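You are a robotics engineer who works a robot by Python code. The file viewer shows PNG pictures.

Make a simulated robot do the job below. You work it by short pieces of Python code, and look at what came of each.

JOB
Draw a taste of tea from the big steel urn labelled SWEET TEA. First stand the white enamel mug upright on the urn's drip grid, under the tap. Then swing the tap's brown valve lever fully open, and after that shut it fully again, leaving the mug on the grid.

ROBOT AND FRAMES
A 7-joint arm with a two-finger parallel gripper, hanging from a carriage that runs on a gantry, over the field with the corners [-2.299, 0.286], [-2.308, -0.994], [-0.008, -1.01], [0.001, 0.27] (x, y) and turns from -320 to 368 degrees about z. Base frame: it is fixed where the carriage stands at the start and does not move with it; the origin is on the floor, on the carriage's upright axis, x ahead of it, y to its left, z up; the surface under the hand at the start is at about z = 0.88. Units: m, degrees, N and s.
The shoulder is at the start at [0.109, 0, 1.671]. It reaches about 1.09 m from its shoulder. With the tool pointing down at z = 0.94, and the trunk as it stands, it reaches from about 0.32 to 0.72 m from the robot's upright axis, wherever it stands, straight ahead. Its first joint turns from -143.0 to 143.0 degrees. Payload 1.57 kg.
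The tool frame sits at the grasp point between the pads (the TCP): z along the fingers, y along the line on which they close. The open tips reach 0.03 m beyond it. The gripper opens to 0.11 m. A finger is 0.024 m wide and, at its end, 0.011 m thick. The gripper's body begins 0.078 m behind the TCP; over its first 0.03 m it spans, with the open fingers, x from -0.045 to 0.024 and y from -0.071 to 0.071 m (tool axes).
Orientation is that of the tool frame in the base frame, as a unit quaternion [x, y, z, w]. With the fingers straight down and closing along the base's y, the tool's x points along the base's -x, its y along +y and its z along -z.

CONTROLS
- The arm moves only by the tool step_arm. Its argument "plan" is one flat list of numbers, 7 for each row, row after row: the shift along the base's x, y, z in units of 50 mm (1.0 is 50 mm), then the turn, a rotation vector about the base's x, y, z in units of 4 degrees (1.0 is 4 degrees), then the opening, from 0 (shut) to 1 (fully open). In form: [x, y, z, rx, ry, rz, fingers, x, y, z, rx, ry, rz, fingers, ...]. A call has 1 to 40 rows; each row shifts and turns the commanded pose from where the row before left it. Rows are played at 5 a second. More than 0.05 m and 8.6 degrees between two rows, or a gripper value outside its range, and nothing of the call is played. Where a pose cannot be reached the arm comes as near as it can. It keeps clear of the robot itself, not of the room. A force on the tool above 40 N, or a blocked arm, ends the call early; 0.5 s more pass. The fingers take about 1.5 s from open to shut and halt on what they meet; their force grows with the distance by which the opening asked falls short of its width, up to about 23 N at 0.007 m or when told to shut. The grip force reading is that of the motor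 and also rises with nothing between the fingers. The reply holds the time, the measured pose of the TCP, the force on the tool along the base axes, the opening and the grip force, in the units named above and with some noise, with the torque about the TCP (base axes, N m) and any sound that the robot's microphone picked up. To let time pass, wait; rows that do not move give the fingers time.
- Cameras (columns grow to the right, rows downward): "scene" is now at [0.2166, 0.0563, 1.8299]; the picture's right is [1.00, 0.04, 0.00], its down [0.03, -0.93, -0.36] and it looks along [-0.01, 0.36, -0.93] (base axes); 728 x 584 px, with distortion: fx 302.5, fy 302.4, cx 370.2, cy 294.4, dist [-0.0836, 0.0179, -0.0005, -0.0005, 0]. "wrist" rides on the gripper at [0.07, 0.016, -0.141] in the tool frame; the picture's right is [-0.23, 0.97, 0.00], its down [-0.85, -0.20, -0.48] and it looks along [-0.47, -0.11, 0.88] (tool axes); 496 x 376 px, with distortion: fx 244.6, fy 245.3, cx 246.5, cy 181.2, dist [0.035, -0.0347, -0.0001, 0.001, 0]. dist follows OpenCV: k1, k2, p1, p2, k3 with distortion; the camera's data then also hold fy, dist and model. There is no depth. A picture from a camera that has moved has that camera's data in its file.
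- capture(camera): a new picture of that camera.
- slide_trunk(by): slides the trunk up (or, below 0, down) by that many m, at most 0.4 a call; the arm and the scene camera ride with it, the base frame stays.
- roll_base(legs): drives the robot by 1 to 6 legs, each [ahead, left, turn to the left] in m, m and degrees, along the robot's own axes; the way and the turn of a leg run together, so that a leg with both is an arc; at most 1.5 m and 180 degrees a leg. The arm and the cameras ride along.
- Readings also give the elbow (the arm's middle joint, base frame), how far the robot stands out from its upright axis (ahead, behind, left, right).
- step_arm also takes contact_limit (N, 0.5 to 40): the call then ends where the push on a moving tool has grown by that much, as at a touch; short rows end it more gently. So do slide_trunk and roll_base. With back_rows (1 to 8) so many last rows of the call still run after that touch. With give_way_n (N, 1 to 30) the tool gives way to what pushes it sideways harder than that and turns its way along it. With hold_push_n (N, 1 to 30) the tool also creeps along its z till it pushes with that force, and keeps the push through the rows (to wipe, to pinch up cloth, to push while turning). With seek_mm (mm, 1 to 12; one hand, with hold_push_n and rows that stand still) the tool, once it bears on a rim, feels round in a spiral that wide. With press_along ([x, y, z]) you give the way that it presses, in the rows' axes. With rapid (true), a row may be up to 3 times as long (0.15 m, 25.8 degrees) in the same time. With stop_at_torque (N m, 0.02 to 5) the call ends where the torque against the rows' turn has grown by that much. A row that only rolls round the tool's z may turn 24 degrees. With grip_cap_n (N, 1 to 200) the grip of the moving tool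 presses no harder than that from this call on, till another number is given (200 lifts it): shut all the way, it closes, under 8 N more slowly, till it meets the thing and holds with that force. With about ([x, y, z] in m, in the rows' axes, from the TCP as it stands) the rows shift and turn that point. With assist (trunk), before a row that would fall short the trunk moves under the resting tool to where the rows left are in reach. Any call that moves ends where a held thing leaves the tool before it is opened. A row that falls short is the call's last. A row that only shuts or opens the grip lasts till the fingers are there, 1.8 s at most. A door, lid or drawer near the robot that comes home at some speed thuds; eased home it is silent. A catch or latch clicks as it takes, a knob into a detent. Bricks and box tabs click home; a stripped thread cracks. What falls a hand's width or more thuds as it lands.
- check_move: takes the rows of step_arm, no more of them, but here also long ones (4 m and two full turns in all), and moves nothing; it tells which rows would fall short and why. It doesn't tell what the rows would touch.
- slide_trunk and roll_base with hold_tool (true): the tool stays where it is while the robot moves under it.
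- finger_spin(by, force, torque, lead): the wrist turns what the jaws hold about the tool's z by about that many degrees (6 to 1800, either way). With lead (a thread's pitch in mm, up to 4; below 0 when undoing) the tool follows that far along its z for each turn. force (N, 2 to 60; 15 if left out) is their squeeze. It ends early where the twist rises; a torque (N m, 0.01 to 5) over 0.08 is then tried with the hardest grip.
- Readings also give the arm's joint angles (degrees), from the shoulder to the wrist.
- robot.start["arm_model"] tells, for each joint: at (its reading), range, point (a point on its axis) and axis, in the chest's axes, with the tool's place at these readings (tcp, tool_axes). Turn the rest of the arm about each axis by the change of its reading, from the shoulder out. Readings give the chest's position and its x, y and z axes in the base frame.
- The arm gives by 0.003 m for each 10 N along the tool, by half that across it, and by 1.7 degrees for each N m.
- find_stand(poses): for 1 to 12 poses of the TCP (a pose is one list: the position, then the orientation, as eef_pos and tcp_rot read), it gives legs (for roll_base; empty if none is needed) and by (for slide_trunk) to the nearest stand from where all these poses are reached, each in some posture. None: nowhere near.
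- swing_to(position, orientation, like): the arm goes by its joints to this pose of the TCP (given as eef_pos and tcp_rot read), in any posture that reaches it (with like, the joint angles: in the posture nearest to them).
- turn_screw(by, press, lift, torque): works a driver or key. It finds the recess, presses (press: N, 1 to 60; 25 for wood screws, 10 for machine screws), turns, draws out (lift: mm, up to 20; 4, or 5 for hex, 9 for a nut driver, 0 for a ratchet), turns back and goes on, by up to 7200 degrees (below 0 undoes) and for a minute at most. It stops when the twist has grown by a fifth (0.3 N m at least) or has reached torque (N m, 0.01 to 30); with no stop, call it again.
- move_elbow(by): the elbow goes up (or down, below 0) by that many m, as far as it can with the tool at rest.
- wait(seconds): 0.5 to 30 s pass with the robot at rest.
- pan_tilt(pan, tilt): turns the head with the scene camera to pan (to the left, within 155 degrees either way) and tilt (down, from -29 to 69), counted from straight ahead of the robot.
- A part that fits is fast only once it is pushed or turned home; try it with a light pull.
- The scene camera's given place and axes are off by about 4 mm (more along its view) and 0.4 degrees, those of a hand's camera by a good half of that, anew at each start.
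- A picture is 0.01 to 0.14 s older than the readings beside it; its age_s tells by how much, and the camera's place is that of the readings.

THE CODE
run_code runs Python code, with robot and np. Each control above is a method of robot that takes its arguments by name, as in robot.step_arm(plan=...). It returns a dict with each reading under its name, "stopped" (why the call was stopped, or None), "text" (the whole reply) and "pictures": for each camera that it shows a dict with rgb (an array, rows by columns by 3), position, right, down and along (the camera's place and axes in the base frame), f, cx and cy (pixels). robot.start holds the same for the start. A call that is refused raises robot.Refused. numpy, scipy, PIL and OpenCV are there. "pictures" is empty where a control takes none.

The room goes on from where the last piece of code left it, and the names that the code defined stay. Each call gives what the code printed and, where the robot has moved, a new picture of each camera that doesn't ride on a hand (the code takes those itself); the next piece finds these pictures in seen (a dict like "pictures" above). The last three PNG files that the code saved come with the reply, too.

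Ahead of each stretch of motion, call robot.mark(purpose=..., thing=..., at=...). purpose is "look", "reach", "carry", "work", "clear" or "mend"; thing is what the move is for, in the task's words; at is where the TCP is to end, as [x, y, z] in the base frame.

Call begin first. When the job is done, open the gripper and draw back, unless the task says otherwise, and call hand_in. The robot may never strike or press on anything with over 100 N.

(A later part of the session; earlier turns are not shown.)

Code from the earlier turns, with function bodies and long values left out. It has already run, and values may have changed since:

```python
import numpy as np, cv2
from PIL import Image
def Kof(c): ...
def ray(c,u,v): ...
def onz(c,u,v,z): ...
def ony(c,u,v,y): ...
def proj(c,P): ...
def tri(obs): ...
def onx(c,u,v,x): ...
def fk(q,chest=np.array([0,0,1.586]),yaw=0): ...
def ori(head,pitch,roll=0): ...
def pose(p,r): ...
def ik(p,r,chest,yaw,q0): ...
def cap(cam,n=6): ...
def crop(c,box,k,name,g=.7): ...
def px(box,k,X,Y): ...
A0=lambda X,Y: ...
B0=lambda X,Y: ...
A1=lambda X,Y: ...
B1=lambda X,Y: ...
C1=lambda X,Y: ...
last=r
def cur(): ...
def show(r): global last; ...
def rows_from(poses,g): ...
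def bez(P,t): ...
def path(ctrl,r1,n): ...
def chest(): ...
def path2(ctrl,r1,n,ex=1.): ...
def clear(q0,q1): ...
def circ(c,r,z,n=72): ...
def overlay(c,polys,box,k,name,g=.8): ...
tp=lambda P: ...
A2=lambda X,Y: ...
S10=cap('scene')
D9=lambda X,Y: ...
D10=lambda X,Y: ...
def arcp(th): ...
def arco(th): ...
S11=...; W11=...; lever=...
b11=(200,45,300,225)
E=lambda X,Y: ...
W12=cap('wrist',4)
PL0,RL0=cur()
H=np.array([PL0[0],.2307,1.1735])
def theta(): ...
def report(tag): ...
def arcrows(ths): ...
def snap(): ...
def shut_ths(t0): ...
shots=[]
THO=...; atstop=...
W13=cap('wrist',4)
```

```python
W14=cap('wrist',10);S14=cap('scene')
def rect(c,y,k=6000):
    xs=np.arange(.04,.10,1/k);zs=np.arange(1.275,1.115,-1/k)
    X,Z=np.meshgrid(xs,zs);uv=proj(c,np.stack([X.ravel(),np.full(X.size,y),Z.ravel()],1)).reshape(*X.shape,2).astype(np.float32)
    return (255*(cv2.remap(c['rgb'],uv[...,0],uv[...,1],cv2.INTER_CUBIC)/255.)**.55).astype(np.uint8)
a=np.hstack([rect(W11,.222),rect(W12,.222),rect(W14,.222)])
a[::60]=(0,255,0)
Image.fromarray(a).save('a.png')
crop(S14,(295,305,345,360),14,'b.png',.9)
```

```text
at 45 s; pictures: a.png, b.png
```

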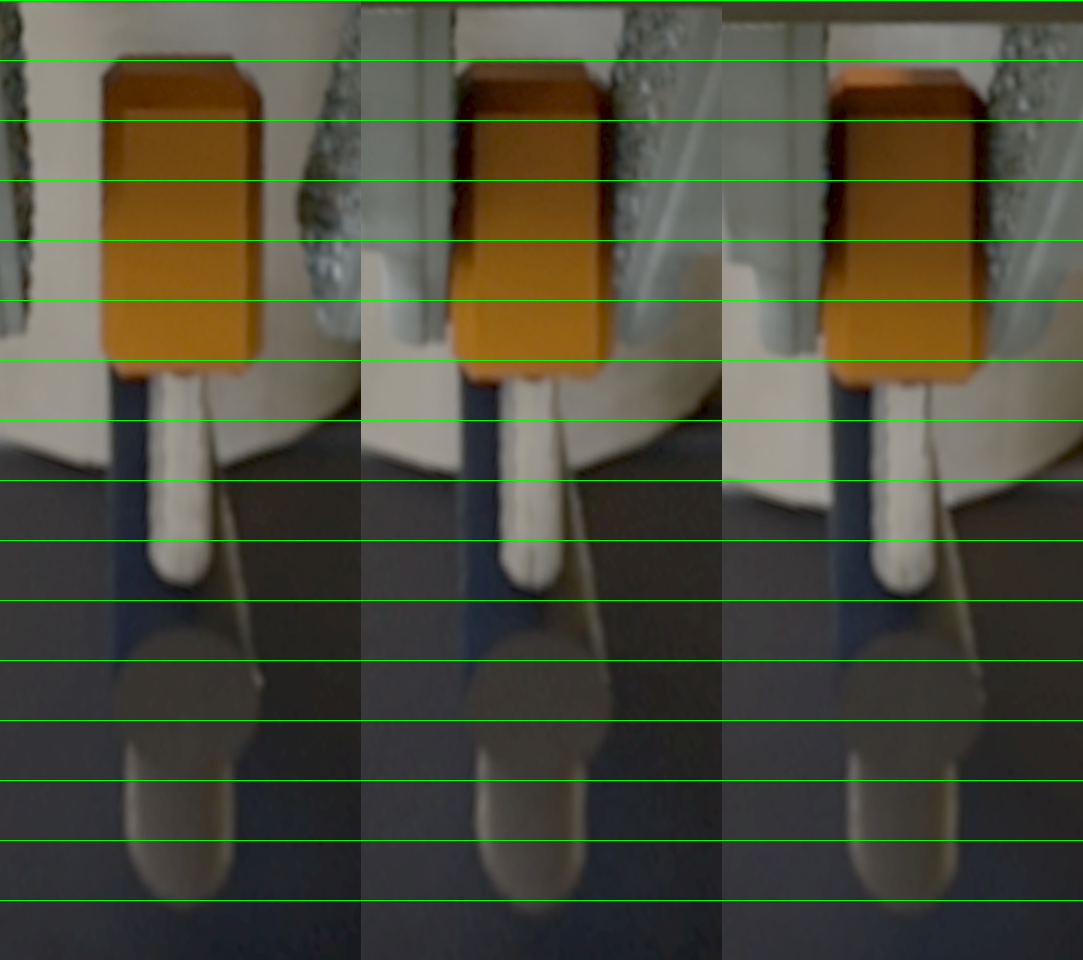

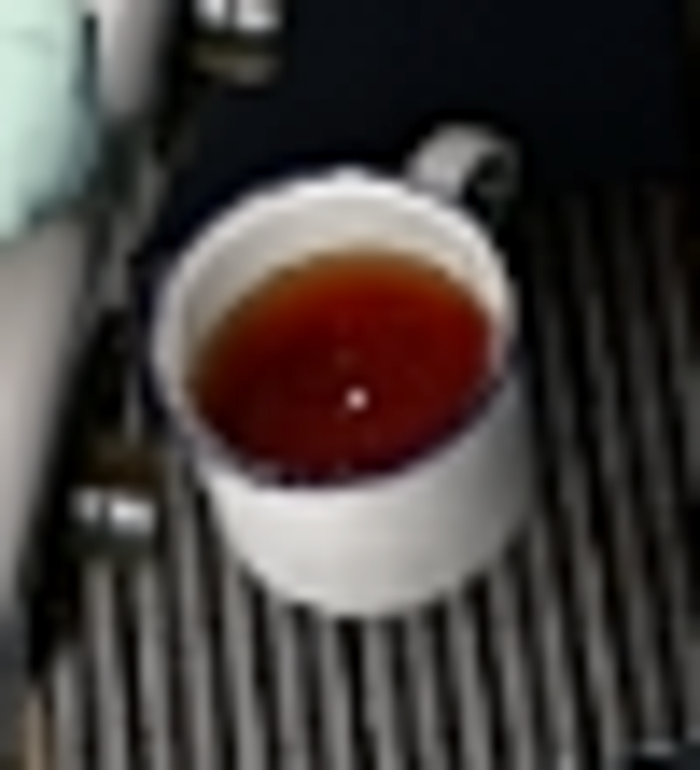

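```python
p,rr=cur();zt=rr.as_matrix()[:,2]
for END,RE in [(np.array([.07,.105,1.29]),ori(90,45)),(np.array([.07,.125,1.29]),ori(90,42)),(np.array([.07,.13,1.28]),ori(90,33)),(np.array([.066,.135,1.27]),ori(88,25))]:
    plan=[0,0,0,0,0,0,.5]+rows_from(path([p-.04*zt,END],RE,10),list(np.linspace(.56,1,8))+[1,1])
    t=robot.check_move(plan=plan)['text'];print(END,t)
    if 'short' not in t:
        robot.mark(purpose='clear',thing="tap's brown valve lever",at=END.tolist())
        show(robot.step_arm(plan=plan));break
W15=cap('wrist',8);S15=cap('scene',8)
H=np.array([.0697,.231,1.174])
overlay(W15,lever(0),(0,0,496,376),2,'w.png',.6)
Image.fromarray(np.hstack([np.array(crop(c,(285,270,360,375),7,'a.png',.7)) for c in (S10,S15)])).save('a.png')
```

```text
[0.07  0.105 1.29 ] would fall short: row 10, 11 (row 10: joint 3, 4 at its end (1 is at the shoulder); short by 0.005 m and 0.0 degrees; the last pose is in reach with the trunk moved by -0.2 m; with assist the robot looks for a place from which the rows are in reach)
[0.07  0.125 1.29 ] every row is in reach
{'t': 48.4, 'stopped': None, 'eef_pos': [0.0682, 0.123, 1.2886], 'tcp_rot': [0.647, -0.645, -0.286, -0.289], 'force': [-0.5, -0.1, -0.7], 'wrist_torque': [0.01, -0.01, -0.04], 'width': 0.11, 'grip_force': 0.0, 'joint angles': [-41.7, 6.7, -33.7, 36.7, -55.9, -30.1, -49.6], 'elbow': [-0.0935, -0.2068, 1.3999]}
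["joints allow a turn about the tool's z of: [220.0, -120.0]"]
at 48 s; pictures: scene, w.png, a.png
```

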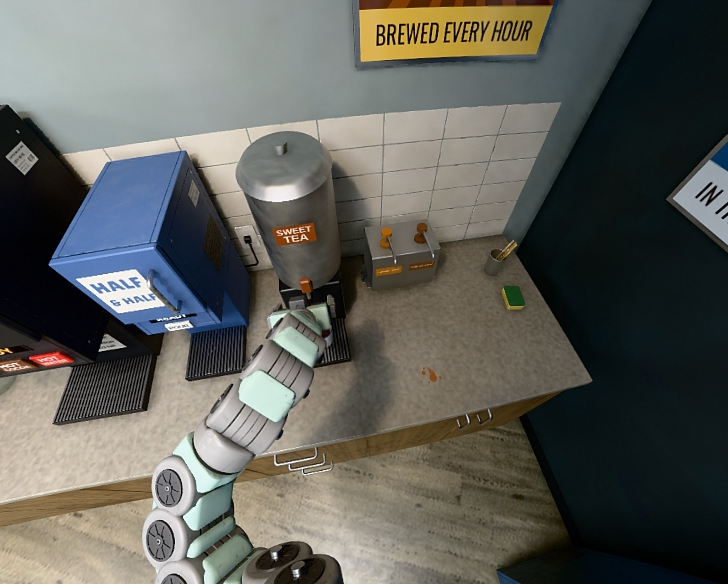

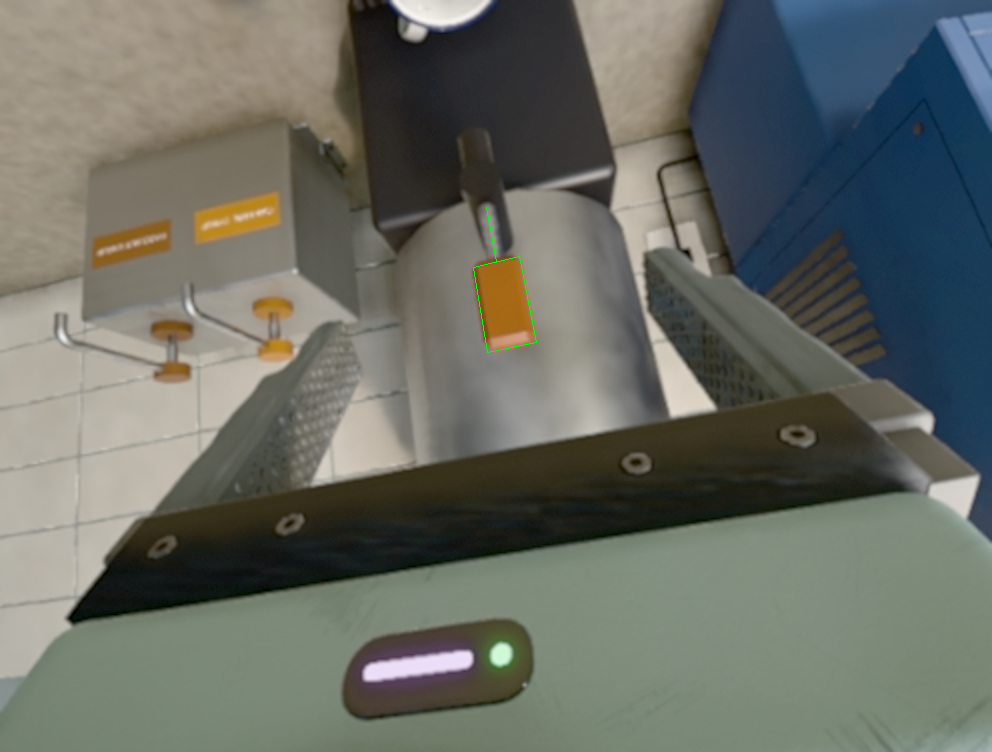

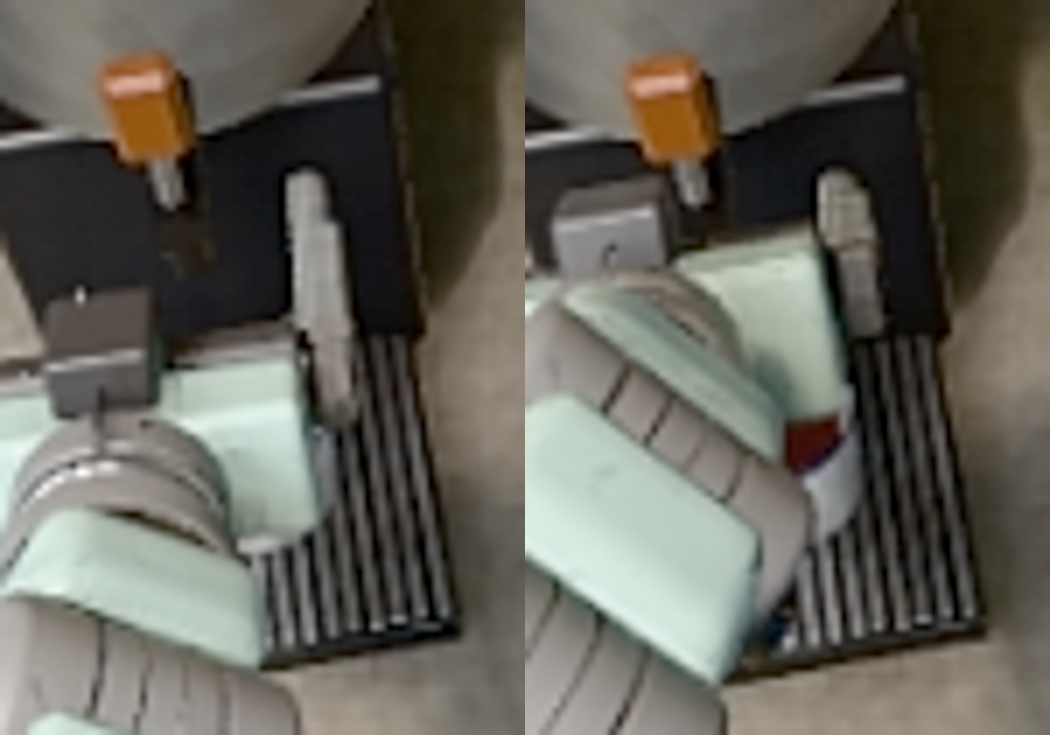

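```python
def shift(a,b,box):
    g=lambda c:cv2.cvtColor(c['rgb'],cv2.COLOR_RGB2GRAY)[box[1]:box[3],box[0]:box[2]].astype(np.float32)
    return cv2.findTransformECC(g(a),g(b),np.eye(2,3,dtype=np.float32),cv2.MOTION_TRANSLATION,(3,100,1e-6),None,1)[1][:,2]
def cen(c):
    a=c['rgb'][272:298,294:318].astype(float);m=np.clip((a[...,0]-a[...,2]-20)/40,0,1);Y,X=np.mgrid[:26,:24];return np.array([(m*X).sum(),(m*Y).sum()])/m.sum()
print('label shift',shift(S10,S15,(265,215,325,252)),'paddle shift',cen(S15)-cen(S10),shift(S10,S15,(296,274,315,293)))
print('px per degree',proj(S15,arcp(1))-proj(S15,arcp(0)))
```

```text
label shift [ 0.0248 -0.0771] paddle shift [-0.0071  0.0249] [0.0563 0.0415]
px per degree [[0.0339 0.3236]]
at 48 s; pictures: none, as the robot has not moved
```

Request:
hand_in()

```text
Handed in.
```

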